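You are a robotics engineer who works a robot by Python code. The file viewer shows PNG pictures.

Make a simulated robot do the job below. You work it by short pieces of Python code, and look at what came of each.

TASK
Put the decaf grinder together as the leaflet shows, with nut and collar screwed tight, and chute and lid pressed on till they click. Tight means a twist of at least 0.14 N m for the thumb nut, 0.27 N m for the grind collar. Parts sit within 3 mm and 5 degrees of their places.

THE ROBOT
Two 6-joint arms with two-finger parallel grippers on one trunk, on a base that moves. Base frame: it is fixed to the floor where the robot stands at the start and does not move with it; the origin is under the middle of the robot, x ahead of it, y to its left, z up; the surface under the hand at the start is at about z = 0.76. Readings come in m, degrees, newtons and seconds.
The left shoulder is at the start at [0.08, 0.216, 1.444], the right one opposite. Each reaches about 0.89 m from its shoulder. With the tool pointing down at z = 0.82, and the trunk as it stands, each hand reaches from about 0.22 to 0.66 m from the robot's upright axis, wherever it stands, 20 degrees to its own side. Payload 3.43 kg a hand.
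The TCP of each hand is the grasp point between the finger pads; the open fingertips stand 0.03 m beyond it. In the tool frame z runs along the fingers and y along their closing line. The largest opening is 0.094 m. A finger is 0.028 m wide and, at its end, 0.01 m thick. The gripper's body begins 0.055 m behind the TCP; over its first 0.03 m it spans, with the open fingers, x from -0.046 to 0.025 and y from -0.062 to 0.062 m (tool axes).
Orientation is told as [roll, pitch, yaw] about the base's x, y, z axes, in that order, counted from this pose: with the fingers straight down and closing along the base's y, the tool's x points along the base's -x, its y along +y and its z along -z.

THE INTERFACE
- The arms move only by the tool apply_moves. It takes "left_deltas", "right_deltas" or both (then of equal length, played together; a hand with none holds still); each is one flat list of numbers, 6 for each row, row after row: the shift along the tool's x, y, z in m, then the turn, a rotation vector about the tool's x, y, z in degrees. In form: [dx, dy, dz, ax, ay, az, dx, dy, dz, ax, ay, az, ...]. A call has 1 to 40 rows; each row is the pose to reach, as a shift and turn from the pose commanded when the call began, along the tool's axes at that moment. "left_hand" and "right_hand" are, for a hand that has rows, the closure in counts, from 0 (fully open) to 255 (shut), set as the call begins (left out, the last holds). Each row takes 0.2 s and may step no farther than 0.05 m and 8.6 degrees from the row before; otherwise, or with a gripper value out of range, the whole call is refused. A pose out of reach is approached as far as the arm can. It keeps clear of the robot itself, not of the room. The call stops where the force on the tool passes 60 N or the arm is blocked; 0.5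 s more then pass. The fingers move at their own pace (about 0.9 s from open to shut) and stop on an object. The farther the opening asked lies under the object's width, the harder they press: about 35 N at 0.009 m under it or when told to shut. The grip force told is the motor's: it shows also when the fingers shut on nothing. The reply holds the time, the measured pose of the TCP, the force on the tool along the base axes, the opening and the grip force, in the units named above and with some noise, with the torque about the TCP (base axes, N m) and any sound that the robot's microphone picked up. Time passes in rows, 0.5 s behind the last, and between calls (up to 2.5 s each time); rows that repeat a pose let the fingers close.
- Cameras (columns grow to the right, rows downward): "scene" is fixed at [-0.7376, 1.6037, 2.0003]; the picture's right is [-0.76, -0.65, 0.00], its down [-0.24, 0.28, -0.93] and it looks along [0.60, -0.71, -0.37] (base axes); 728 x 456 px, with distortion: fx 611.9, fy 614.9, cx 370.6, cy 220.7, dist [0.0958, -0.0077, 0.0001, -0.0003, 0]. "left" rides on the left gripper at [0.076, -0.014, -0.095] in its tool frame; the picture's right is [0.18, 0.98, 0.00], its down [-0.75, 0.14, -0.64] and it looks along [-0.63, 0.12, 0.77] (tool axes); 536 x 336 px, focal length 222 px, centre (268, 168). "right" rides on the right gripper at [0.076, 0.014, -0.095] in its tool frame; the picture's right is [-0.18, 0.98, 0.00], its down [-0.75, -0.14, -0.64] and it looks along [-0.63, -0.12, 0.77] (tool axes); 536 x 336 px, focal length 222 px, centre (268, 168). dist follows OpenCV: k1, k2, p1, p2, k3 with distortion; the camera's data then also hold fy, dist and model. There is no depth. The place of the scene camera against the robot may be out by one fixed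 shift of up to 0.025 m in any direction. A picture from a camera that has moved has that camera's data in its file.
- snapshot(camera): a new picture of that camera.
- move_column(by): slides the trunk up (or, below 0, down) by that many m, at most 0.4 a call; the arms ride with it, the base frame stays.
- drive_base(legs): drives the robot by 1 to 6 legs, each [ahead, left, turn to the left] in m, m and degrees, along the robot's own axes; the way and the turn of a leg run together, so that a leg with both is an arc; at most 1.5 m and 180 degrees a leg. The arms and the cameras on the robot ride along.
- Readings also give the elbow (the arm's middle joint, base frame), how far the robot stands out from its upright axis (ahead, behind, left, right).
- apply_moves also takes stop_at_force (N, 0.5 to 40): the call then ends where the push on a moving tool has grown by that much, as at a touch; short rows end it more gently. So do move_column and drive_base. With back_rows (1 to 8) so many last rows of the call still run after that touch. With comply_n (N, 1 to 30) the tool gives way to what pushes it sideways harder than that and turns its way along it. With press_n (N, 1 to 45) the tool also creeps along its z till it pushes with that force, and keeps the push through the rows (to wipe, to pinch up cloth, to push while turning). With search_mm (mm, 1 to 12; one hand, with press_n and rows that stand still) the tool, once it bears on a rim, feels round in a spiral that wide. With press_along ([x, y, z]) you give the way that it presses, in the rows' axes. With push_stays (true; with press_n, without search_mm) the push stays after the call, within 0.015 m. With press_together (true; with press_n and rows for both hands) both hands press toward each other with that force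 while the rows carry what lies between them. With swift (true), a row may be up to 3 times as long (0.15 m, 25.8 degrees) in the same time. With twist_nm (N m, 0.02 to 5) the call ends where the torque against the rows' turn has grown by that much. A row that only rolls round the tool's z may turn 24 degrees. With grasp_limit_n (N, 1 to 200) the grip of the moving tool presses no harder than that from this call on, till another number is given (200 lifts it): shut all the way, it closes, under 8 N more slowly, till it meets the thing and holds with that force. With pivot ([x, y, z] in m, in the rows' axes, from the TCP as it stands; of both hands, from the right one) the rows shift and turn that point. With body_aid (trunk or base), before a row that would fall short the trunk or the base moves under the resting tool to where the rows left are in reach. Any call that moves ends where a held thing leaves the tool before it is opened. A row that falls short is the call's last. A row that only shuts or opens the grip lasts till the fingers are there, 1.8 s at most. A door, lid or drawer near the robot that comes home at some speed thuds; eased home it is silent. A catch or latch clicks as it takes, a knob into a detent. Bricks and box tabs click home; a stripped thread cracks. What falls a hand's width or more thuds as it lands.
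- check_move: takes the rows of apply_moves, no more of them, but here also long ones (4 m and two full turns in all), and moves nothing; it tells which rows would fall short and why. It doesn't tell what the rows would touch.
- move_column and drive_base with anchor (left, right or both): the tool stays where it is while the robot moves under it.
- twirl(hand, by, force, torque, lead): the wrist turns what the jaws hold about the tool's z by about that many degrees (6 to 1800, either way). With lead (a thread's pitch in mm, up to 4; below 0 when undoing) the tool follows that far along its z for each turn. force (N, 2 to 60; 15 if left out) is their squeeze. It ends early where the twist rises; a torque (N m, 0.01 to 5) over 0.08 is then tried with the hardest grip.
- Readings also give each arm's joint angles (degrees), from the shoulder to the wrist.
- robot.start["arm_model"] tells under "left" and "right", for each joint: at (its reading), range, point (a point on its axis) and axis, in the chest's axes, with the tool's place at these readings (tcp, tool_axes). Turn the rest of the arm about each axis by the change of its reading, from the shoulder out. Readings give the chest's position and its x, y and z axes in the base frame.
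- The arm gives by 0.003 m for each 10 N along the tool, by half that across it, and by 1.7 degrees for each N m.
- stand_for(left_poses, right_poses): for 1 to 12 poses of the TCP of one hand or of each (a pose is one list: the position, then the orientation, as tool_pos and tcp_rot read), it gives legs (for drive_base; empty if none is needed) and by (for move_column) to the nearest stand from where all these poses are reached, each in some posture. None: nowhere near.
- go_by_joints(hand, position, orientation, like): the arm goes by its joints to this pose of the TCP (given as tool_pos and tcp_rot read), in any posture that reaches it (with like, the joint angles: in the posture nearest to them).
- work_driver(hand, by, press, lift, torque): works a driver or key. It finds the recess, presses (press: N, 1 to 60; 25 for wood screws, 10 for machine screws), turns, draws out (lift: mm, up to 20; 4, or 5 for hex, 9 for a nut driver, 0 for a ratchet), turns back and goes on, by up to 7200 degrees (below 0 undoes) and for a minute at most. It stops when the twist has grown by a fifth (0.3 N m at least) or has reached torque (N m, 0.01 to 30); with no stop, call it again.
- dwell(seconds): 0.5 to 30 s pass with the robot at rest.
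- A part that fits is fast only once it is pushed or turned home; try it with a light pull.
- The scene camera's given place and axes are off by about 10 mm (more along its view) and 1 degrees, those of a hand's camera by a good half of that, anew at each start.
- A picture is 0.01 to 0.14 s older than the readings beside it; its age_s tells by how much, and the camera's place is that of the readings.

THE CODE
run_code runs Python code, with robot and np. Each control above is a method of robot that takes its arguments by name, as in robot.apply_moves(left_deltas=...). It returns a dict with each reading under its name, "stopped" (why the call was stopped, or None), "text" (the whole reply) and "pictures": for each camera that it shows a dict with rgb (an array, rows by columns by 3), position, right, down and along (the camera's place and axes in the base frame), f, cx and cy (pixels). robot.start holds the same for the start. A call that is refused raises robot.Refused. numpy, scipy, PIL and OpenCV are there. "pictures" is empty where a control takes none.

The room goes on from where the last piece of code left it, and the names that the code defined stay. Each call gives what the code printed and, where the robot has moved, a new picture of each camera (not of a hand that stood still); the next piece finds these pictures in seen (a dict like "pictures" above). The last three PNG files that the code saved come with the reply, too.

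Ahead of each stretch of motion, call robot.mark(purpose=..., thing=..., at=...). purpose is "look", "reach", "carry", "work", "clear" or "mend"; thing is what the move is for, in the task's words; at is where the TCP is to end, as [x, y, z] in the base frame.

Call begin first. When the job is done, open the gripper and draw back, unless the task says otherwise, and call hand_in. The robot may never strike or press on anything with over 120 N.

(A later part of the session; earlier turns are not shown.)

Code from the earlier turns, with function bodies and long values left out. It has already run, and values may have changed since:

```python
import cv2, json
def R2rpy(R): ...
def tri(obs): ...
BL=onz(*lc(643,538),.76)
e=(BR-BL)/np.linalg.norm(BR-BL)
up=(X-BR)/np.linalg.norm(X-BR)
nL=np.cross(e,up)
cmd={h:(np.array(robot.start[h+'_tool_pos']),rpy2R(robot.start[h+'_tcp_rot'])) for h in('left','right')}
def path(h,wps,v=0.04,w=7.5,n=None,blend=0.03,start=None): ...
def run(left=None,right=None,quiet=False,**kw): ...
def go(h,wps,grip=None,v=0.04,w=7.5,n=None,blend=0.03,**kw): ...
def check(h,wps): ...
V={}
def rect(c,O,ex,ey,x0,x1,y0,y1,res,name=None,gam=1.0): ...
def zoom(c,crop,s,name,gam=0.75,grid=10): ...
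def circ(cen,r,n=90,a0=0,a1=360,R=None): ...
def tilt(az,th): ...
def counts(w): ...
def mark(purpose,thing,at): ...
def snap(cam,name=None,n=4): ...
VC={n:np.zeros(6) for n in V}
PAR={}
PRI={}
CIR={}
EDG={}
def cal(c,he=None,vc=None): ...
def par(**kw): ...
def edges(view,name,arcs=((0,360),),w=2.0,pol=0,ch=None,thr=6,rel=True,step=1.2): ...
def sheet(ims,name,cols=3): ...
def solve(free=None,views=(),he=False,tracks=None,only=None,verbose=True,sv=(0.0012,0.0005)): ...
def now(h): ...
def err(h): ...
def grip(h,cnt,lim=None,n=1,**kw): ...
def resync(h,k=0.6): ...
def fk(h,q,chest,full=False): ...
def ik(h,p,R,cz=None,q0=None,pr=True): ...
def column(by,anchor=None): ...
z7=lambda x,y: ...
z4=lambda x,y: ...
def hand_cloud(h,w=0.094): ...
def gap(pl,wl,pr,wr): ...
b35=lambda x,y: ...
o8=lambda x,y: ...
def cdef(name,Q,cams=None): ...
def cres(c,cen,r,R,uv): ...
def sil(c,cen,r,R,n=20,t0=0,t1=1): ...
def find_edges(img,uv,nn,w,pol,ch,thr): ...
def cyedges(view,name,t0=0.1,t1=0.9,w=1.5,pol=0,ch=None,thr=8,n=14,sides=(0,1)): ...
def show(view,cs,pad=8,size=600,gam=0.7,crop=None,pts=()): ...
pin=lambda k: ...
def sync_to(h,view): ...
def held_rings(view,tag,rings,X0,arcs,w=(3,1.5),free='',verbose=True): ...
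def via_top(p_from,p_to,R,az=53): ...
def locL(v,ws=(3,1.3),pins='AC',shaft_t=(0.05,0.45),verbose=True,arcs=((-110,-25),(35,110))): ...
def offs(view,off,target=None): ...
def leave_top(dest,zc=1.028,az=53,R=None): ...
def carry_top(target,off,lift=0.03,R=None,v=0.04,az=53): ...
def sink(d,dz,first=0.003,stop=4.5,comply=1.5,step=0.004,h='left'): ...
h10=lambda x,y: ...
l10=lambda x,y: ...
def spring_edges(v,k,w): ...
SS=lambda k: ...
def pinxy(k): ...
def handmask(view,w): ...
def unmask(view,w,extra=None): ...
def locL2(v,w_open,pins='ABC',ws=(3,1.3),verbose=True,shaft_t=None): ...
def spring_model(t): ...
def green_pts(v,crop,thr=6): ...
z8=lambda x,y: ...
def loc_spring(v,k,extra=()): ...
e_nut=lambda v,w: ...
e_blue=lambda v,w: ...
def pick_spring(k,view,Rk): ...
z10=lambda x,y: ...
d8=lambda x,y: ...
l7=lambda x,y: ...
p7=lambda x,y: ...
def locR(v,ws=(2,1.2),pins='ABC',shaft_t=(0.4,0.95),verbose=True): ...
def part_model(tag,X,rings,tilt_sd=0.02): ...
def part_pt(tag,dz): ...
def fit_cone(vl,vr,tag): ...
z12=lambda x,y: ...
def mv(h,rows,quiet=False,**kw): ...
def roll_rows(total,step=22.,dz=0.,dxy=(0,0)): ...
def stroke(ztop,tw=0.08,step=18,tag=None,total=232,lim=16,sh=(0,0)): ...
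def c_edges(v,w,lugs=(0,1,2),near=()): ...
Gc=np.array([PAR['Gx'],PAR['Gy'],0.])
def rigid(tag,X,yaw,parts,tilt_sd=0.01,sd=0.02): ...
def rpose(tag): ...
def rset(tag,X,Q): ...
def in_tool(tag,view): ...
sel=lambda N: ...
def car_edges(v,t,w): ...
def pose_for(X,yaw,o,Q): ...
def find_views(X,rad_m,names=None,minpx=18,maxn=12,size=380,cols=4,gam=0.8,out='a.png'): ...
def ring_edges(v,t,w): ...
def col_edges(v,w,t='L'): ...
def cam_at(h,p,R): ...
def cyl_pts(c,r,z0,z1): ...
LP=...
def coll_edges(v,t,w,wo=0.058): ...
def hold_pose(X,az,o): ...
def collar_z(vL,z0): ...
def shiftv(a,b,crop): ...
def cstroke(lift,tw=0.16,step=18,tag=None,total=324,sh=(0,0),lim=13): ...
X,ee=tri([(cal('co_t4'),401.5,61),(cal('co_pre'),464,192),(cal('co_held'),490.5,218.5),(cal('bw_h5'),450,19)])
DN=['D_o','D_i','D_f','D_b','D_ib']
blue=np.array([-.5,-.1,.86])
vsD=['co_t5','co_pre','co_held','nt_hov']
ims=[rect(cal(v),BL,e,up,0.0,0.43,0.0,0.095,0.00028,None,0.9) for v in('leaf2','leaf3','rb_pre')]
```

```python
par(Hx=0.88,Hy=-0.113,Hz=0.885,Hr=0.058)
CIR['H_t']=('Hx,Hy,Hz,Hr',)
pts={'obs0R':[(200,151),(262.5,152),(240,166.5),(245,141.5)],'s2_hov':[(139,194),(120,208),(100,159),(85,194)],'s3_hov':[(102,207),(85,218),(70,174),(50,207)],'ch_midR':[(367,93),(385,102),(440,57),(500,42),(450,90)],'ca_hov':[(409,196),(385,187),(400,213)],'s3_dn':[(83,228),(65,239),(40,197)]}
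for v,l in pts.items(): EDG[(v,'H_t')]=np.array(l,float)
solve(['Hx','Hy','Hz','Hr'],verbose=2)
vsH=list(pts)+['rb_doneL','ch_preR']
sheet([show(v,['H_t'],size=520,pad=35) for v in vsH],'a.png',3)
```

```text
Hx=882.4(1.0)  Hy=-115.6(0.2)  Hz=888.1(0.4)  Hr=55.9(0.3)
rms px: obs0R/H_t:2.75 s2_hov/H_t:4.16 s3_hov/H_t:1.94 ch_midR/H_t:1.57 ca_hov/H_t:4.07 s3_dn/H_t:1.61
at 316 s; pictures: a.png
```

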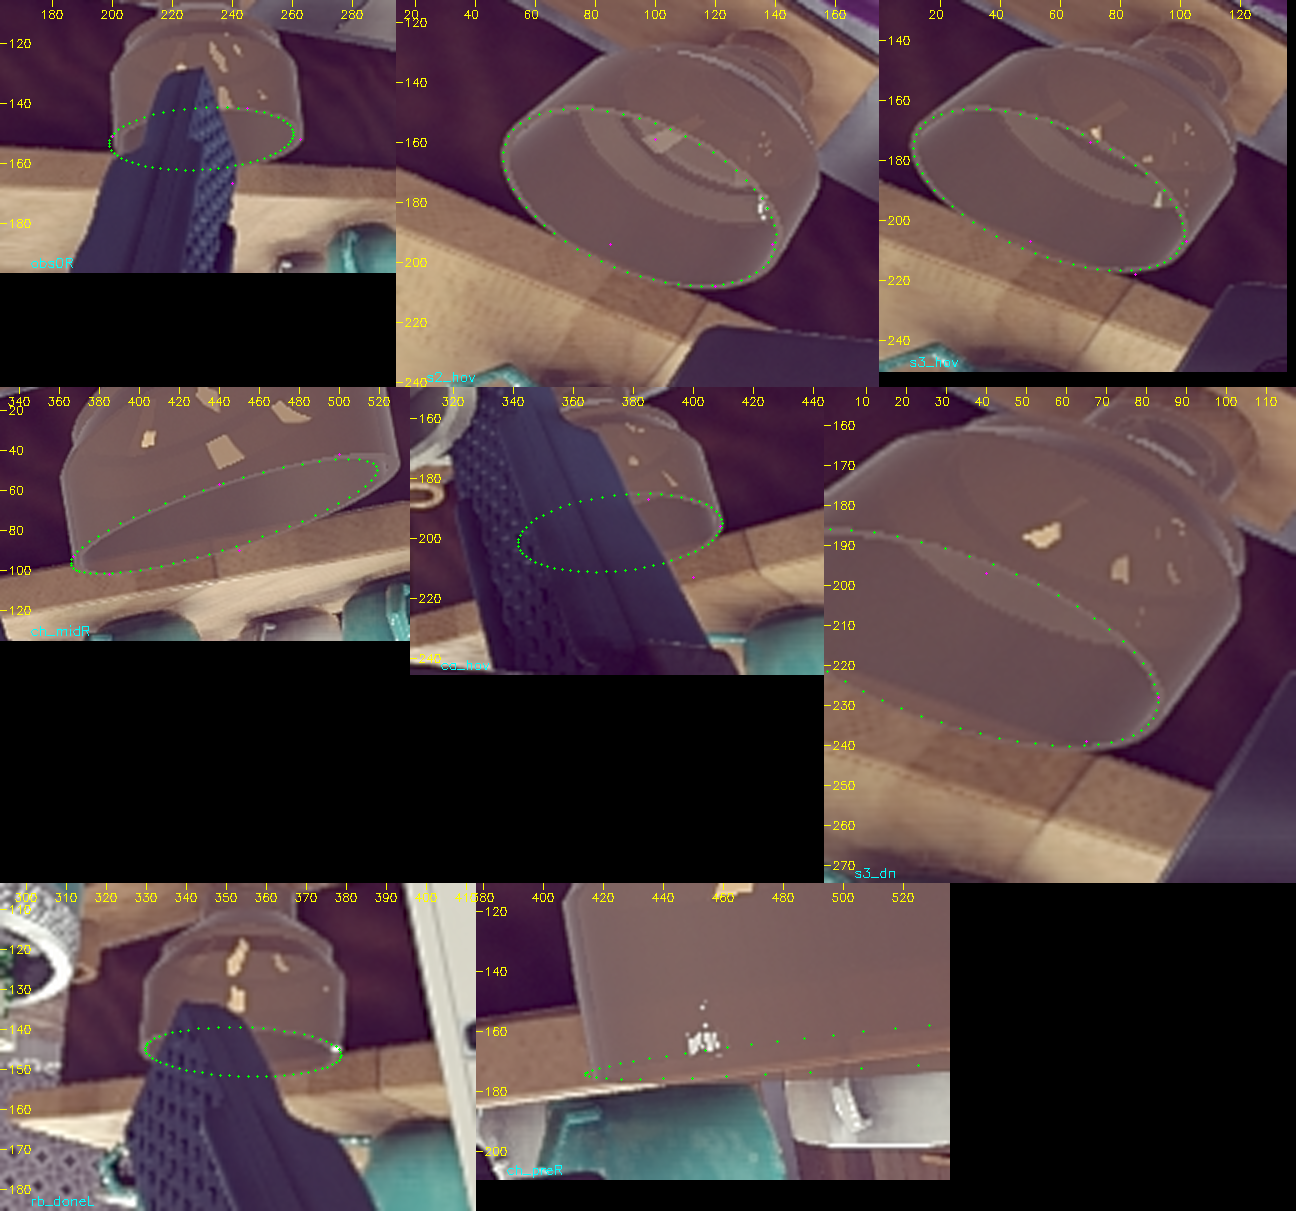

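```python
def side(v,cx,cy,z0,z1,hw=0.075,res=0.00035,gam=0.7):
    c=cal(v);dv=np.array([cx,cy,0])-c['position'];el=np.degrees(np.arctan2(c['position'][2]-0.5*(z0+z1),np.hypot(*dv[:2])));dv[2]=0;dv/=np.linalg.norm(dv);ex=np.array([dv[1],-dv[0],0])
    im=np.ascontiguousarray(rect(c,np.array([cx,cy,0.]),ex,np.array([0,0,1.]),-hw,hw,z0,z1,res,None,gam))
    for z in np.arange(np.ceil(z0*100)/100,z1,0.01): Y=int((z1-z)/res);cv2.line(im,(0,Y),(8,Y),(255,255,0),1);cv2.putText(im,'%d'%round(z*1000),(10,Y+4),0,0.38,(255,255,0),1)
    for x in np.arange(-np.floor(hw*100)/100,hw,0.01): X=int((x+hw)/res);cv2.line(im,(X,0),(X,8),(255,255,0),1);cv2.putText(im,'%d'%round(x*1000),(X-10,20),0,0.35,(255,255,0),1)
    cv2.putText(im,'%s el%d'%(v,el),(50,im.shape[0]-6),0,0.45,(0,255,255),1);return im
sheet([side(v,0.8824,-0.115,0.755,0.91) for v in('ch_preR','ch_heldR','tray_pre','tray_at','rb_doneL','obs0R','ch_dnR','wait1')],'a.png',4)
for k in('ch_preR','ch_midR','ch_heldR'): p,R=cal(k)['tp'];print(k,p,R2rpy(R))
```

```text
ch_preR [ 0.8253 -0.2586  0.8697] [ -0.202  -47.9018  -9.8373]
ch_midR [ 0.7591 -0.2453  0.9513] [ -0.1762 -48.0271  -9.6716]
ch_heldR [ 0.8476 -0.2598  0.84  ] [  0.2802 -48.2428 -10.505 ]
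at 316 s; pictures: a.png
```

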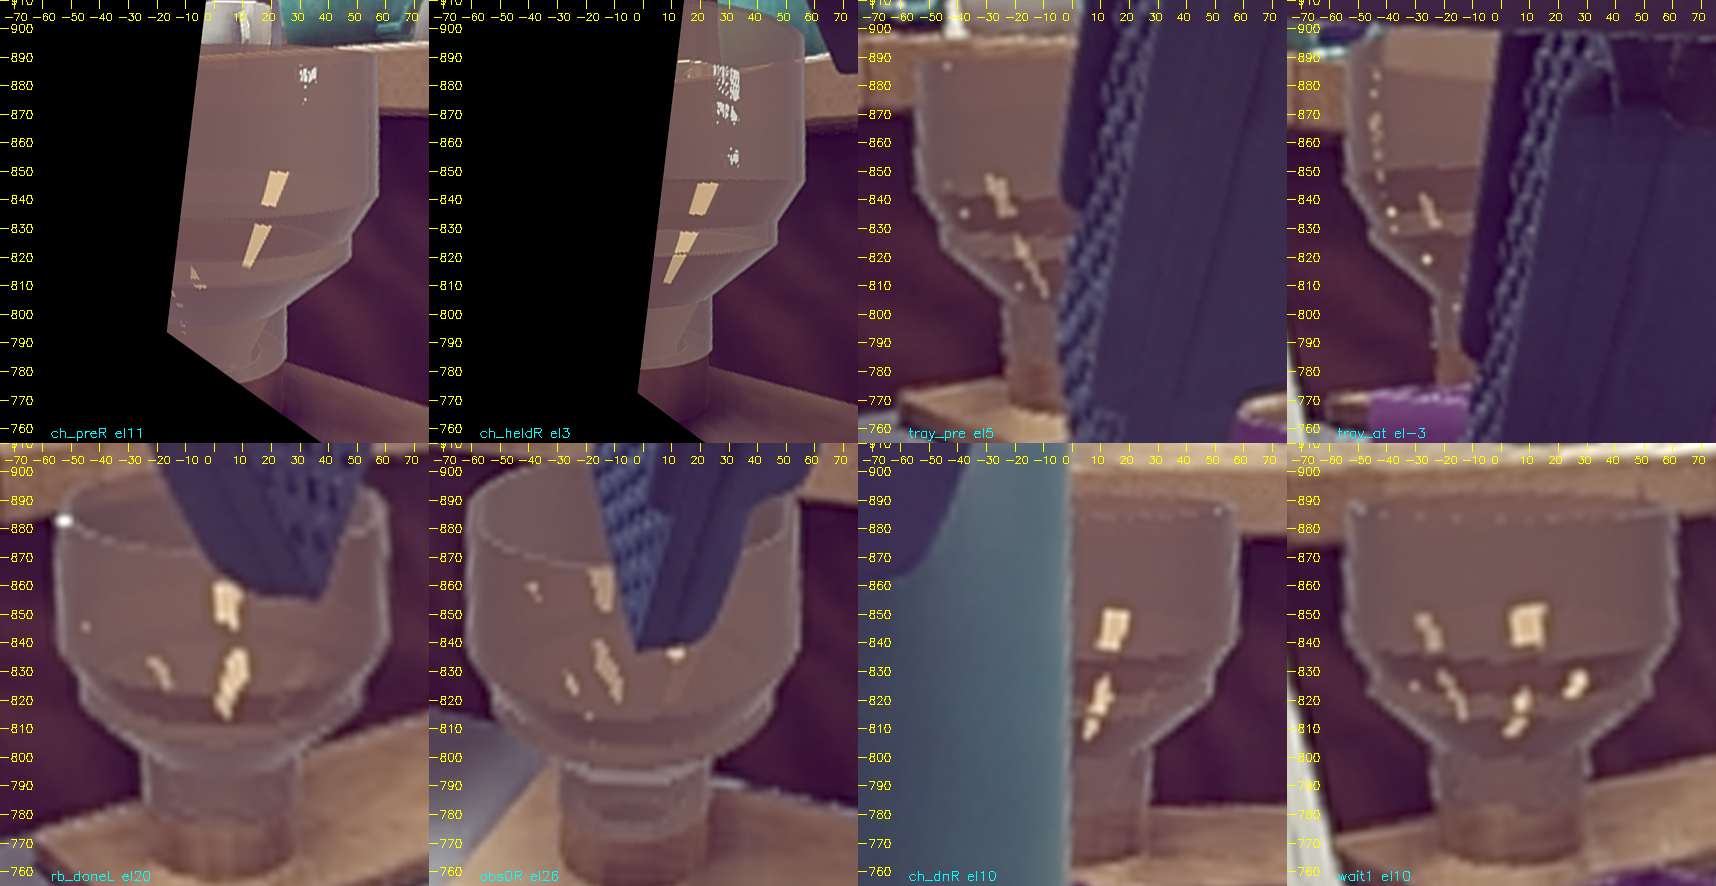

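```python
Rd=tilt(-15,0);pd_=np.array([PAR['Dx'],PAR['Dy'],0.775-0.0045+0.03]);ik('right',pd_,Rd,q0=[-30,10,0,80,0,-90,50])
p0,Rc=cmd['right'];Rc=tilt(R2rpy(Rc)[2],0)
wp=[(p0+[0,0,0.028],Rc),(np.array([0.50,0.005,1.04]),tilt(50,0)),(np.array([0.425,0.025,0.99]),tilt(22,0)),(pd_+[-0.003,0,0.09],tilt(-10,0)),(pd_+[0,0,0.028],Rd)]
rows=path('right',wp,v=0.036,blend=0.015)
pl=now('left');print(len(rows),min(gap(pl,0.076,b,0.074) for b in rows))
from scipy.spatial import cKDTree
obst=np.vstack([cyl_pts(Gc,0.062,0.93,0.985),cyl_pts(Gc,0.029,0.985,1.005),cyl_pts(Gc,0.056,0.78,0.93),cyl_pts([0.5015,0.017],0.027,0.80,0.91)]);TO=cKDTree(obst)
print([round(TO.query(p+hand_cloud('right',0.074)@R.T)[0].min(),3) for p,R in rows+[(pd_,Rd)]])
print(check('right',rows)['text'][:0])
```

```text
right [0.408 0.043 0.801] cz 1.4901 q [-38.  16.  54.   0. -70.  53.] miss 0.0 elbow [ 0.18 -0.13  1.15]
17 0.04985634677081706
[np.float64(0.008), np.float64(0.01), np.float64(0.009), np.float64(0.008), np.float64(0.007), np.float64(0.02), np.float64(0.016), np.float64(0.029), np.float64(0.05), np.float64(0.055), np.float64(0.044), np.float64(0.043), np.float64(0.05), np.float64(0.057), np.float64(0.035), np.float64(0.024), np.float64(0.024), np.float64(0.024)]
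every row is in reach
at 316 s; pictures: scene
```

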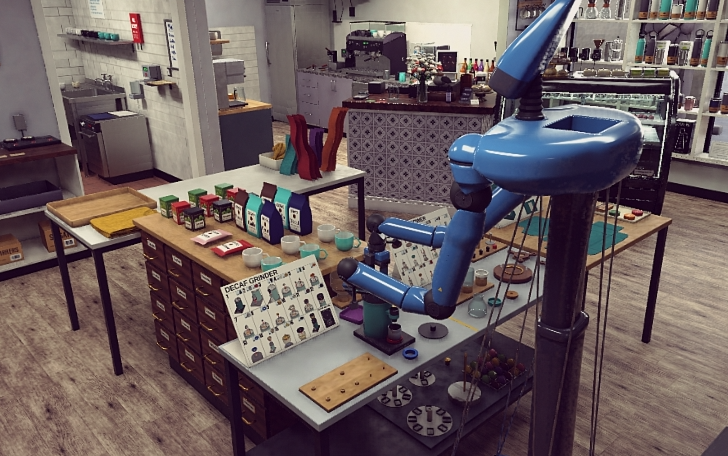

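```python
mark('clear','grind collar',p0+[0,0,0.033])
grip('right',counts(0.074),quiet=True)
mark('reach','gasket',pd_)
wp[0]=(p0+[0,0,0.033],Rc);wp[1]=(np.array([0.50,0.005,1.048]),tilt(50,0))
go('right',wp,v=0.036,blend=0.012)
err('right')
snap('right','ga_pre');snap('left','co_doneL')
v='ga_pre'
for w in(3,1.3):
    edges(v,'D_i',[(0,360)],w,1,ch=blue,thr=8);edges(v,'D_o',[(0,360)],w,-1,ch=blue,thr=8);edges(v,'D_ib',[(140,220)],w,-1,thr=8);edges(v,'D_f',[(-50,50)],min(w,2),1,thr=8)
    solve(['Dx','Dy','Dz','Do','Di','Dt','Db'],views=vsD+[v],verbose=w<2,sv=(0.0012,0.0008))
print(VC[v])
sheet([show(v,DN,size=700,pad=15),zoom(V['co_doneL'],(205,70,345,190),5,None,0.6)],'a.png',2)
```

```text
t 320.5 stopped: None
  right [0.4059, 0.0444, 0.8274] [0.0, -0.1, -15.9] F [-0.1, 0.5, -0.3] T [0.02, -0.03, -0.02] w 0.0738 g 0.1 q [-38.5, 13.1, 0.0, 62.9, 0.0, -75.8, 54.6]
  | right joints allow a turn about the tool's z of: [110.0, -220.0]
  now right [0.4075 0.0453 0.8279] [  0.07  -0.13 -15.89] now-cmd mm [-0.8  2.2 -0.6] [ 0.03 -0.15 -0.89]
Dx=408.2(0.2)  Dy=43.2(0.2)  Dz=775.0(0.1)  Do=28.5(0.1)  Di=18.5(0.0)  Dt=5.6(0.1)  Db=22.3(0.1)
rms px: ga_pre/D_i:0.50
[-0.001  -0.0006  0.      0.0011 -0.0013 -0.0003]
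at 320 s; pictures: scene, right, a.png
```

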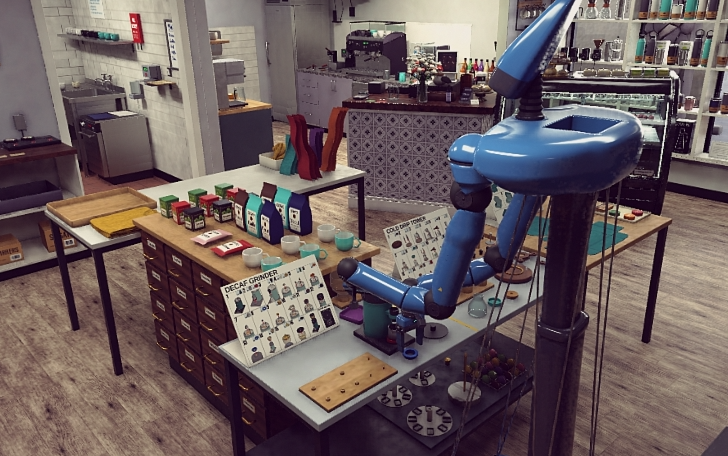

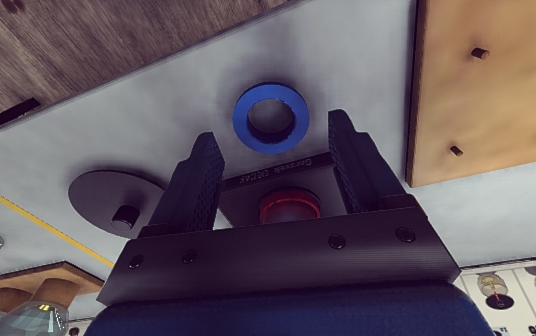

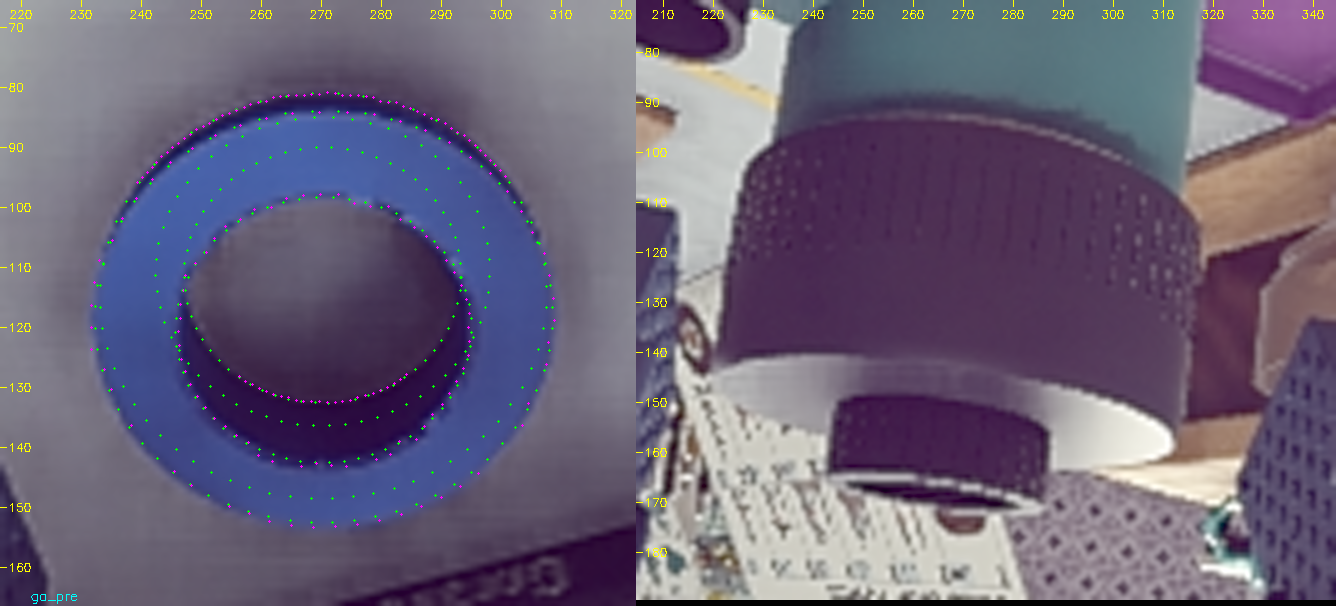

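```python
vL='co_doneL'
for w in(2,1.2):
    cyedges(vL,'cy_body',0.3,0.9,w,0,thr=8);edges(vL,'thr_b',[(-60,60)],1.2,0,thr=10);solve('zzz',views=[vL],verbose=w<2,sv=(0.001,0.001))
NF=rigid('F',Gc+[0,0,0.931],0,LP,0.002,sd=0.0005);PRI['Fz']=(0.931,0.01)
for w in(2.5,1.2):
    edges(vL,'F_s',[(-110,-50),(40,130)],w,0,thr=10);edges(vL,'F_no',[(100,260)],w,0,thr=10);edges(vL,'F_nb',[(-80,80)],w,0,thr=8);solve(['F'+k for k in'xyzab'],verbose=w<2)
im1=show(vL,NF,size=700,crop=(205,70,345,190))
pd_=np.array([PAR['Dx'],PAR['Dy'],0.775-0.0046+0.03])
sync_to('right','ga_pre');cmd['right']=(cmd['right'][0],cal('ga_pre')['tp'][1]);Rd=tilt(-15.9,0)
go('right',[(pd_,Rd)],v=0.014,stop_at_force=6)
r=grip('right',255,15)
snap('right','ga_held')
DP={'o':(0,0,0,0.0285),'i':(0,0,0,0.0185),'f':(0,0,-0.0056,0.0285),'ib':(0,0,-0.015,0.0185),'b':(0,0,-0.015,0.0226)}
ND=rigid('E1',[PAR['Dx'],PAR['Dy'],0.775],0,DP,0.004)
def gas_edges(v,t,w):
    edges(v,t+'_i',[(0,360)],w,1,ch=blue,thr=8);edges(v,t+'_o',[(-60,60),(130,230)],w,-1,ch=blue,thr=8);edges(v,t+'_ib',[(140,220)],w,0,thr=8);edges(v,t+'_f',[(-50,50)],min(w,2),0,thr=8)
for w in(3,1.3):
    gas_edges('ga_held','E1',w);solve(['E1'+k for k in'xyzab'],verbose=w<2)
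oD,QD=in_tool('E1','ga_held');print(oD,QD.round(3))
sheet([im1,show('ga_held',ND,size=800,pad=25)],'a.png',2)
```

```text
rms px: co_doneL/thr_b:0.52
 vc co_doneL [ 0.18 -0.3   0.37  0.96  0.89  0.27]
Fx=591.1(0.2)  Fy=5.1(0.4)  Fz=929.7(0.1)  Fa=5.1(1.6)  Fb=2.6(1.5)
rms px: co_doneL/F_no:0.69
t 322.1 stopped: None
  right [0.4076, 0.0448, 0.7996] [0.1, -0.2, -15.8] F [0.5, -0.4, 0.3] T [-0.01, -0.02, 0.0] w 0.0738 g 0.1 q [-38.5, 15.4, 0.0, 54.1, 0.0, -69.3, 54.4]
  | right joints allow a turn about the tool's z of: [110.0, -220.0]
t 323.7 stopped: None
  right [0.4069, 0.0438, 0.8004] [-0.2, 0.1, -15.9] F [0.4, -0.3, -0.2] T [0.03, -0.02, -0.01] w 0.0572 g 13.3 q [-38.4, 15.8, 0.0, 53.7, 0.0, -69.7, 54.3]
  | right joints allow a turn about the tool's z of: [110.0, -220.0]
E1x=406.2(0.1)  E1y=44.5(0.1)  E1z=778.5(0.3)  E1a=7.8(3.1)  E1b=4.4(3.1)
rms px: ga_held/E1_i:0.63 ga_held/E1_ib:0.53
[0.0014 0.0001 0.0237] [[-0.961  0.275 -0.006]
 [ 0.275  0.961 -0.008]
 [ 0.003 -0.01  -1.   ]]
at 324 s; pictures: scene, right, a.png
```

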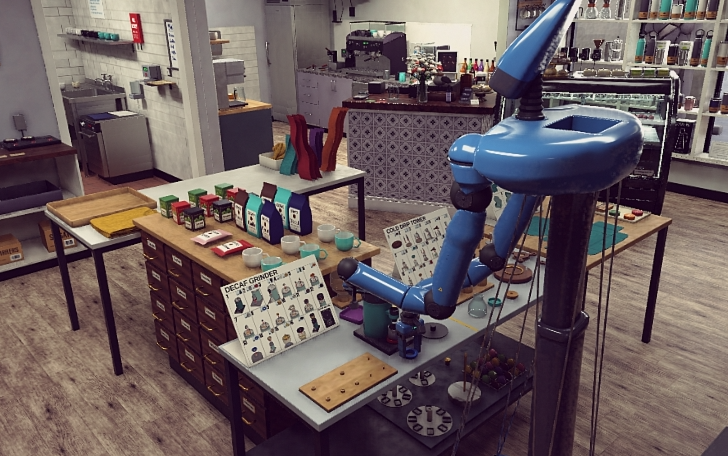

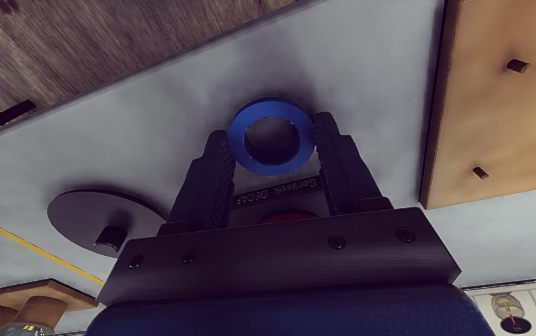

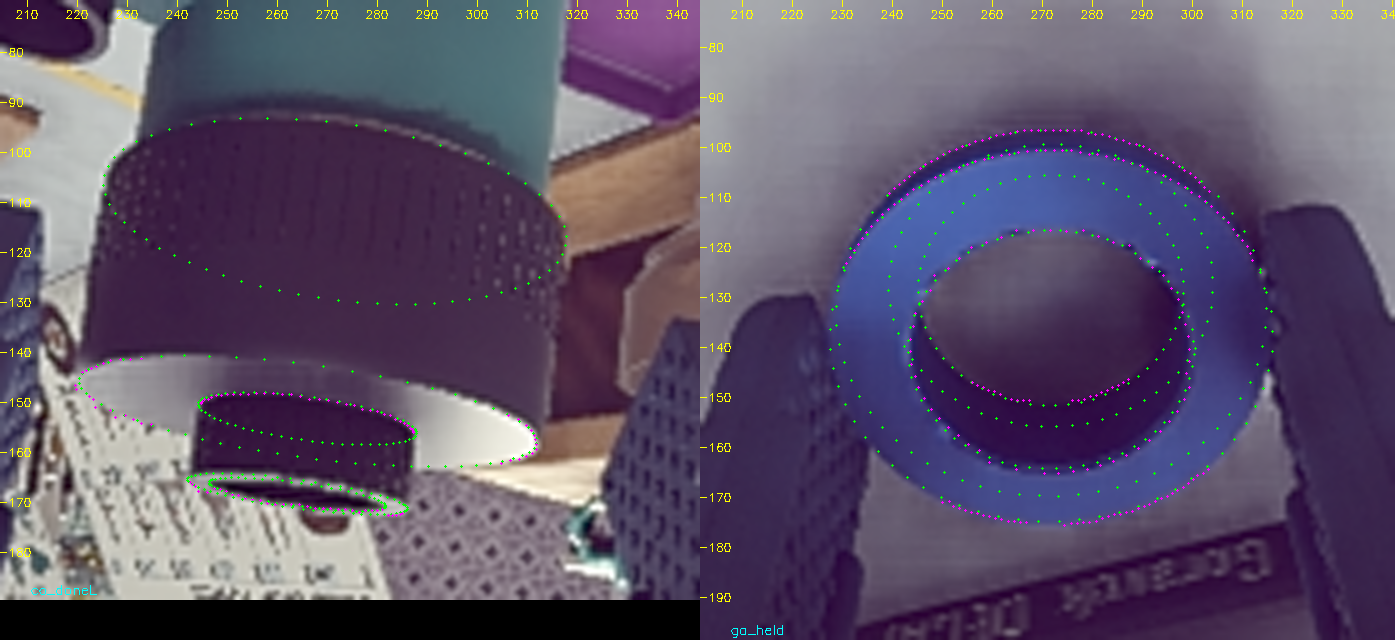

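```python
oD=np.array([0.0008,0.0001,0.0247])
resync('right',0.6);p0,Rc=cmd['right']
hov=hold_pose(Gc+[0,0,1.0255],10,oD)
mark('carry','gasket',hold_pose(Gc+[0,0,1.009],10,oD)[0])
wp=[(p0+[-0.002,0,0.10],Rc),(np.array([0.43,0.035,1.02]),tilt(-8,0)),(np.array([0.50,0.022,1.064]),tilt(2,0)),(hov[0]+[-0.012,0.002,0.008],tilt(9,0)),hov]
rows=path('right',wp,v=0.036,blend=0.02)
print([round(TO.query(np.vstack([p+hand_cloud('right',0.057)@R.T,circ(p+R@oD-[0,0,0.015],0.023,24)]))[0].min(),3) for p,R in rows],min(gap(pl,0.076,b,0.057) for b in rows))
r=run(right=rows)
err('right')
snap('left','ga_hovL');snap('right','ga_hov')
p,R=cal('ga_hov')['tp'];ND2=rigid('E2',p+R@oD,0,DP,0.005)
sheet([show('ga_hovL',['E2_o','E2_f','E2_b','F_no','F_s'],size=700,gam=0.6,crop=(215,130,325,210)),show('ga_hov',['E2_o','E2_i','F_no','F_ni','F_s','F_nb'],size=800,gam=0.6)],'a.png',2)
```

```text
[np.float64(0.025), np.float64(0.025), np.float64(0.041), np.float64(0.047), np.float64(0.04), np.float64(0.046), np.float64(0.071), np.float64(0.054), np.float64(0.038), np.float64(0.03), np.float64(0.016), np.float64(0.011), np.float64(0.008)] 0.041495209547180376
t 326.8 stopped: None
  right [0.5917, 0.0063, 1.0499] [0.4, -0.1, 10.0] F [-0.5, 0.7, 0.3] T [0.01, -0.01, 0.03] w 0.0572 g 12.8 q [-23.3, 35.2, 0.0, 68.3, 0.3, -103.4, 13.4]
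  | right joints allow a turn about the tool's z of: [150.0, -180.0]
  now right [0.5908 0.0058 1.0499] [ 0.41 -0.06 10.01] now-cmd mm [-1.1 -0.2 -0.3] [0.41 0.01 0.01]
at 327 s; pictures: scene, right, a.png
```

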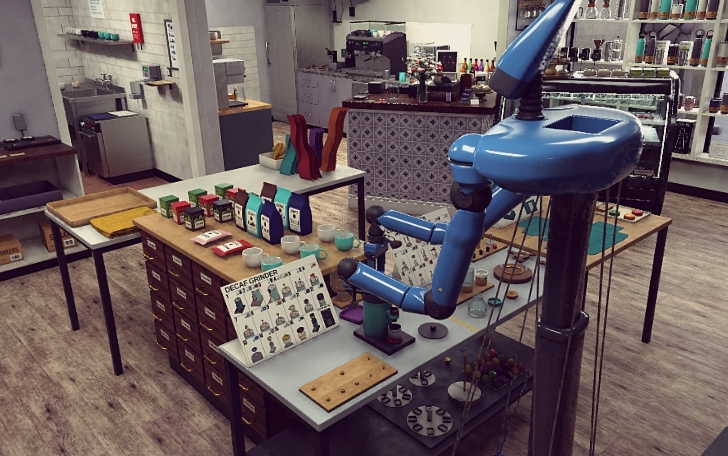

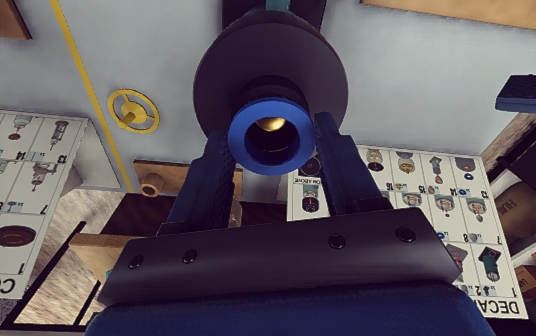

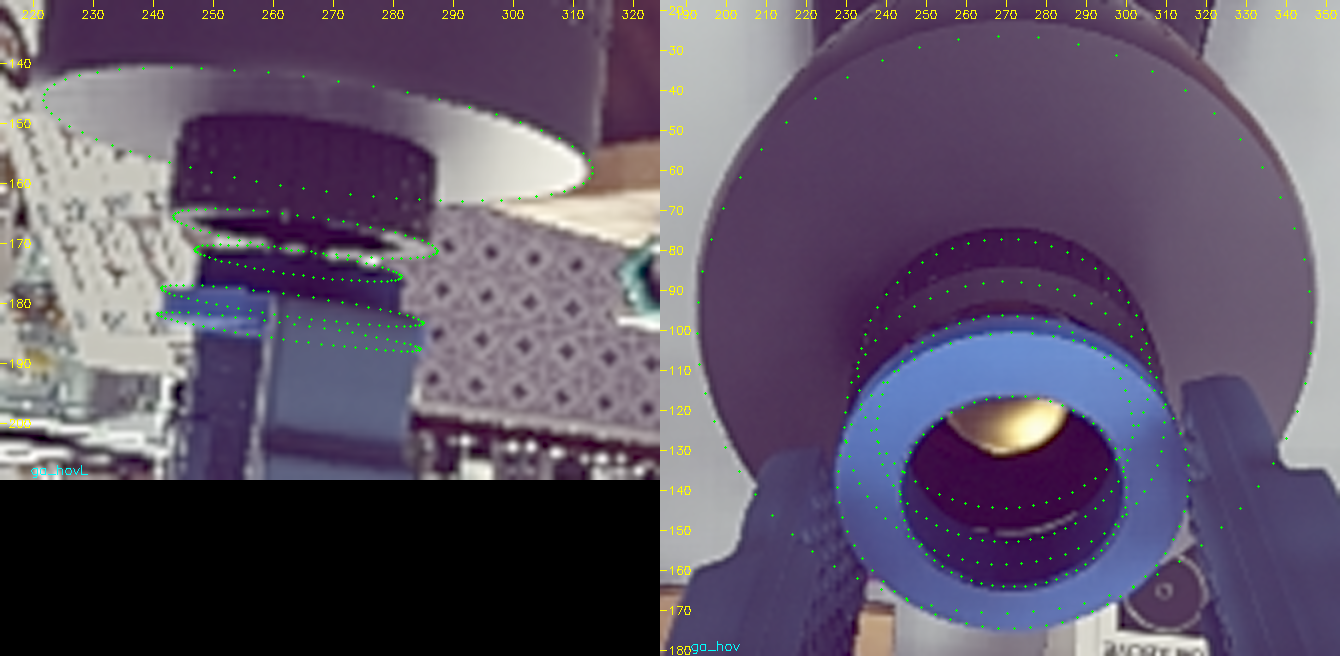

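```python
vL,vR='ga_hovL','ga_hov'
rset('F',Gc+[0,0,0.9300],np.eye(3));PRI['Fz']=(0.93,0.001)
CIR['cy_Fn']=('Fx,Fy,Fz+0.0536,0.0291,Fz+0.0738',);CIR['cy_E2']=('E2x,E2y,E2z-0.015,0.0226,E2z-0.0056',)
for w in(4,2,1.2):
    edges(vR,'F_s',[(-100,100)],w,0,thr=4);edges(vR,'F_nb',[(-60,60)],w,1,thr=3);edges(vR,'F_no',[(-40,40)],min(w,3),-1,thr=3)
    solve('zzz',views=[vR],verbose=w<2,sv=(0.0012,0.0015))
for w in(2,1.2):
    edges(vL,'F_s',[(-110,-50),(40,130)],w,0,thr=10);edges(vL,'F_nb',[(-80,80)],w,0,thr=8);cyedges(vL,'cy_Fn',0.35,0.85,w,0,thr=8,n=8);cyedges(vL,'cy_body',0.3,0.9,w,0,thr=8)
    solve('zzz',views=[vL],verbose=w<2,sv=(0.001,0.001))
p,R=cal(vR)['tp'];print('from right',(p+R@oD-Gc)*1e3);rset('E2',p+R@oD,np.eye(3));PRI['E2a']=PRI['E2b']=(0,0.006)
for w in(2,1.2):
    gas_edges(vR,'E2',w);cyedges(vL,'cy_E2',0.2,0.8,w,0,thr=8,n=6);edges(vL,'E2_f',[(-90,-20)],w,0,thr=8)
    solve(['E2'+k for k in'xyzab'],verbose=w<2)
print('joint',(rpose('E2')[0]-Gc)*1e3)
sheet([show('ga_hovL',['E2_o','E2_f','cy_E2','cy_Fn','F_s'],size=700,gam=0.6,crop=(215,130,325,210)),show('ga_hov',['E2_o','E2_i','F_no','F_ni','F_s','F_nb'],size=800,gam=0.6)],'a.png',2)
```

```text
rms px: 
 vc ga_hov [-0.03  0.34 -0.    1.83  0.7   0.98]

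rms px: 
 vc ga_hovL [ 0.17  0.52  0.57  1.5   1.31 -0.24]
from right [   0.6303    0.6364 1026.1576]
E2x=592.2(0.1)  E2y=6.4(0.0)  E2z=1024.7(0.1)  E2a=4.0(3.6)  E2b=-2.8(2.9)
rms px: ga_hov/E2_ib:0.53
joint [   1.1542    0.4566 1024.6599]
at 327 s; pictures: a.png
```

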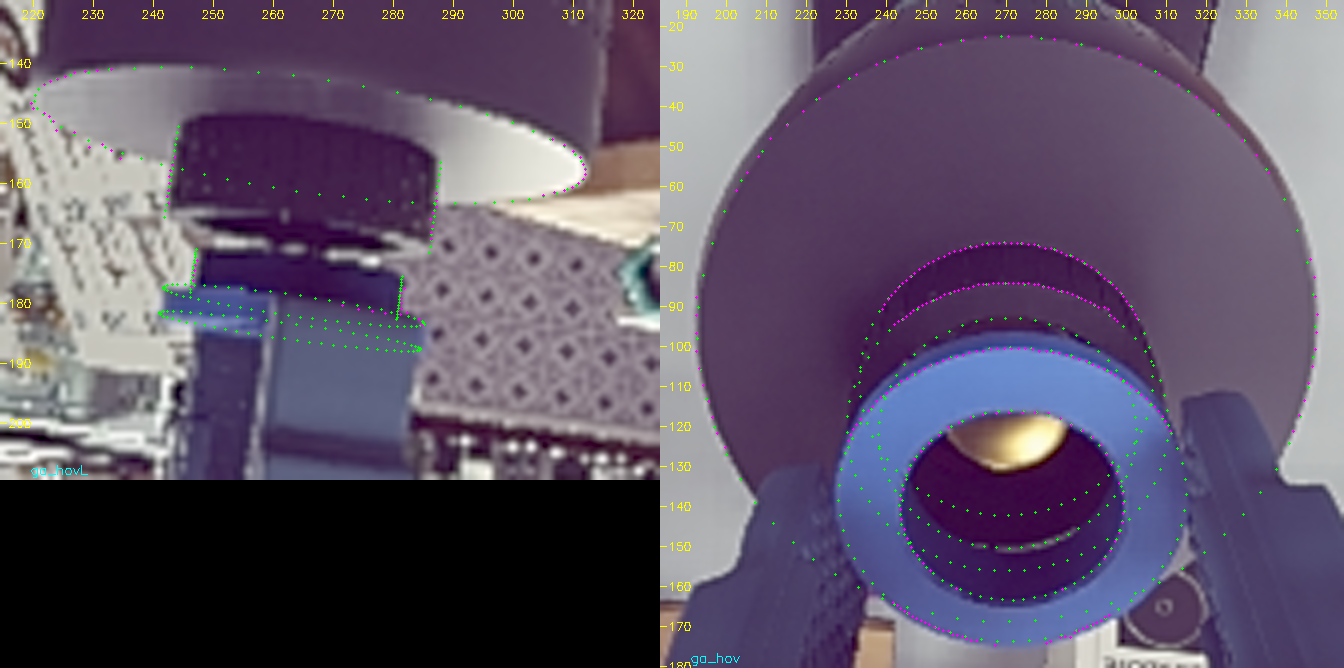

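```python
r=sink(np.array([-0.0010,-0.0005]),-0.0185,first=0.003,stop=4.5,comply=1.5,h='right')
snap('left','ga_dnL');snap('right','ga_dn')
p,R=cal('ga_dn')['tp'];print((p+R@oD-Gc)*1e3)
sheet([zoom(V['ga_dnL'],(215,130,325,210),6,None,0.6),zoom(V['ga_dn'],(190,20,350,190),4,None,0.6)],'a.png',2)
```

```text
t 328.6 stopped: stopped in row 7 (right hand): the force on the tool changed by as much as was asked; the commanded pose now lies on the row's line, as far along as the tool got
  right [0.5896, 0.0044, 1.0331] [0.4, 0.0, 9.9] F [-0.3, 0.0, 0.8] T [-0.05, -0.01, 0.02] w 0.0572 g 13.5 q [-23.3, 34.7, 0.0, 66.5, 0.3, -101.1, 13.4]
  | right joints allow a turn about the tool's z of: [150.0, -180.0] | stopped in row 7 (right hand): the force on the tool changed by as much as was asked; the commanded pose now lies on the row's line, as far along as the tool got
[  -0.99     -0.245  1009.0778]
at 329 s; pictures: scene, right, a.png
```

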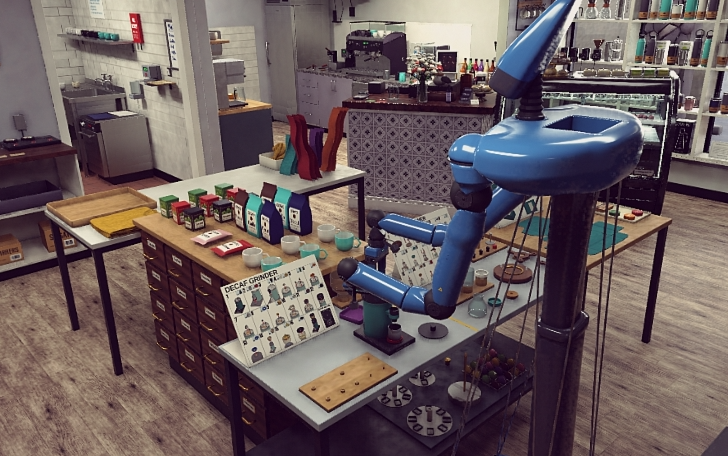

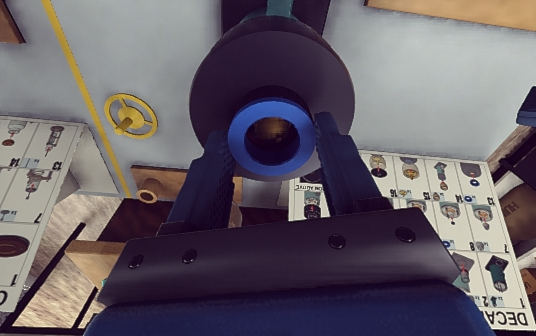

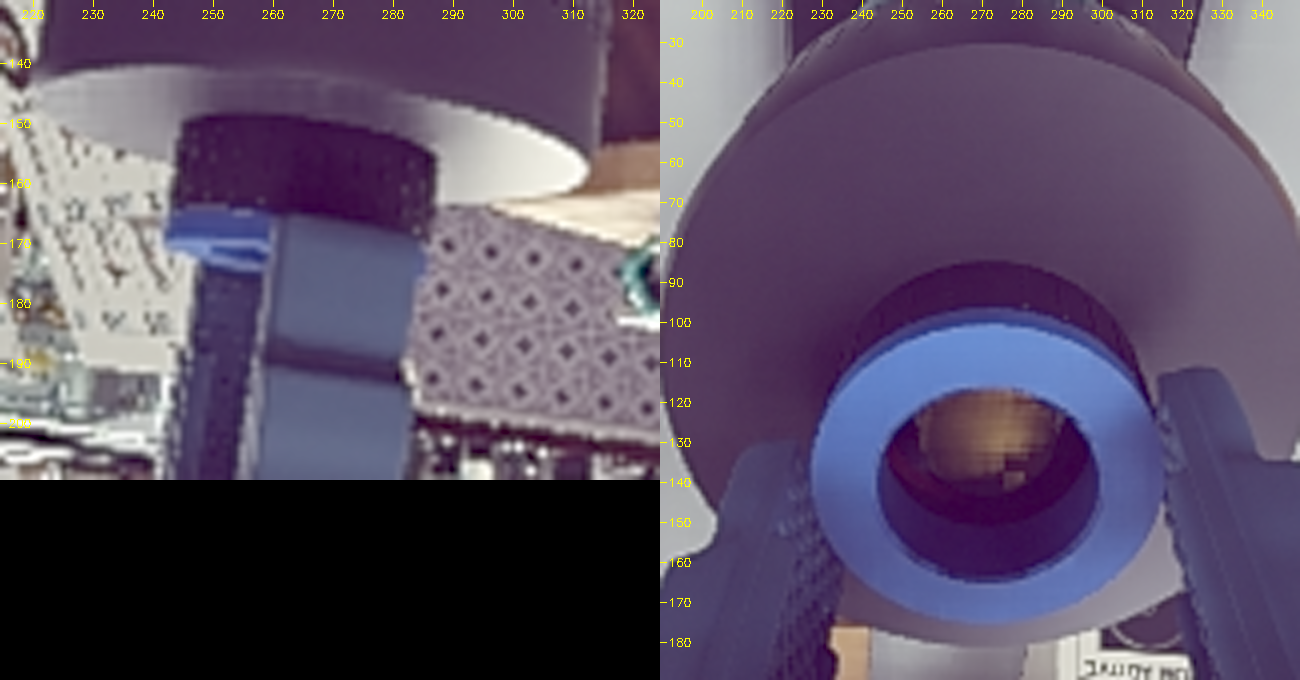

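```python
PAR.update(Hx=0.878,Hy=-0.113,Hr=0.057);par(Hnr=0.026)
CIR['cy_Hw']=('Hx,Hy,0.85,Hr,0.885',);CIR['cy_Hn']=('Hx,Hy,0.789,Hnr,0.803',)
for v in pts: EDG.pop((v,'H_t'),None)
vsH=['obs0R','s2_hov','s3_hov','s3_dn','ch_midR','ch_preR','ch_heldR','rb_doneL','wait1']
for w in(4,2,1.3):
    for v in vsH:
        cyedges(v,'cy_Hw',0.05,0.75,w,-1,thr=10,n=10)
        if v in('obs0R','ch_preR','ch_heldR','wait1'): cyedges(v,'cy_Hn',0.1,0.7,w,0,thr=8,n=5)
        if v in('s2_hov','s3_hov','s3_dn','ch_midR'): edges(v,'H_t',[(100,260)],min(w,2),0,thr=8)
    solve(['Hx','Hy','Hz','Hr','Hnr'],views=vsH,verbose=w<1.5)
sheet([show(v,['H_t','cy_Hw','cy_Hn'],size=480,pad=15) for v in vsH],'a.png',4)
Hc=np.array([PAR['Hx'],PAR['Hy'],0.])
def pinch(c,zr,az,th,D=0.019,rw=0.0545):
    R=tilt(az,th);n=np.array([-np.sin(np.radians(az)),np.cos(np.radians(az)),0]);t=np.array([np.cos(np.radians(az)),np.sin(np.radians(az)),0])
    a=D*np.tan(np.radians(th));b=D/np.tan(np.radians(th))
    corner=np.array([c[0],c[1],zr-D])+n*rw+t*(a-b)/2*1
    return corner-R@np.array([0.0136,0,0.03]),R
for th in(40,45,50):
    for cz in(1.17,1.21,1.25):
        p,R=pinch(Hc,PAR['Hz'],30,th);print(th,end=' ');ik('right',p,R,cz,q0=[-5,60,0,30,20,-40,-40])
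p,R=pinch(Gc,1.111+0.025,30,45);ik('right',p,R,1.45,q0=[-25,10,0,100,10,-70,-10])
ik('right',np.array([0.775,-0.085,1.045]),tilt(30,45),1.49,q0=[-5,40,0,30,20,-40,-40]);ik('right',np.array([0.775,-0.085,1.045]),tilt(30,45),1.21,q0=[-5,40,0,60,20,-70,-40])
```

```text
Hx=878.6(0.2)  Hy=-113.7(0.1)  Hz=889.2(0.2)  Hr=57.3(0.0)  Hnr=27.5(0.1)
rms px: rb_doneL/K3_o:0.70 rb_doneL/Q3_ri:0.58 rb_doneL/thr_b:0.99 obs0R/cy_Hn:0.61 s2_hov/H_t:0.60 s3_hov/H_t:0.58 ch_midR/H_t:0.59
40 right [ 0.841 -0.073  0.902] cz 1.17 q [ -7.  61.  42.  16. -66. -25.] miss 0.0 elbow [ 0.41 -0.18  1.02]
40 right [ 0.841 -0.073  0.902] cz 1.21 q [ -7.  60.  37.  17. -60. -27.] miss 0.0 elbow [ 0.41 -0.18  1.06]
40 right [ 0.841 -0.073  0.902] cz 1.25 q [ -7.  61.  26.  19. -52. -30.] miss 0.0 elbow [ 0.41 -0.18  1.11]
45 right [ 0.841 -0.072  0.901] cz 1.17 q [ -6.  57.  48.  19. -63. -26.] miss 0.0 elbow [ 0.4  -0.18  1.  ]
45 right [ 0.841 -0.072  0.901] cz 1.21 q [ -6.  56.  43.  20. -57. -28.] miss 0.0 elbow [ 0.4  -0.18  1.04]
45 right [ 0.841 -0.072  0.901] cz 1.25 q [ -6.  56.  34.  22. -50. -32.] miss 0.0 elbow [ 0.4  -0.18  1.08]
50 right [ 0.842 -0.072  0.9  ] cz 1.17 q [ -6.  54.  52.  21. -60. -27.] miss 0.0 elbow [ 0.39 -0.18  0.98]
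50 right [ 0.842 -0.072  0.9  ] cz 1.21 q [ -6.  53.  46.  23. -54. -30.] miss 0.0 elbow [ 0.39 -0.18  1.02]
50 right [ 0.842 -0.072  0.9  ] cz 1.25 q [ -6.  53.  39.  25. -47. -34.] miss 0.0 elbow [ 0.39 -0.18  1.06]
right [0.554 0.047 1.148] cz 1.45 q [-29.  16. 115.   1. -86.  -1.] miss 0.0 elbow [ 0.2  -0.15  1.11]
right [ 0.775 -0.085  1.045] cz 1.49 q [ -6.  39.  51.  23. -49. -33.] miss 0.0 elbow [ 0.33 -0.19  1.23]
right [ 0.775 -0.085  1.045] cz 1.21 q [ -6.  51.  79.  17. -88. -18.] miss 0.0 elbow [ 0.38 -0.18  1.01]
at 329 s; pictures: a.png
```

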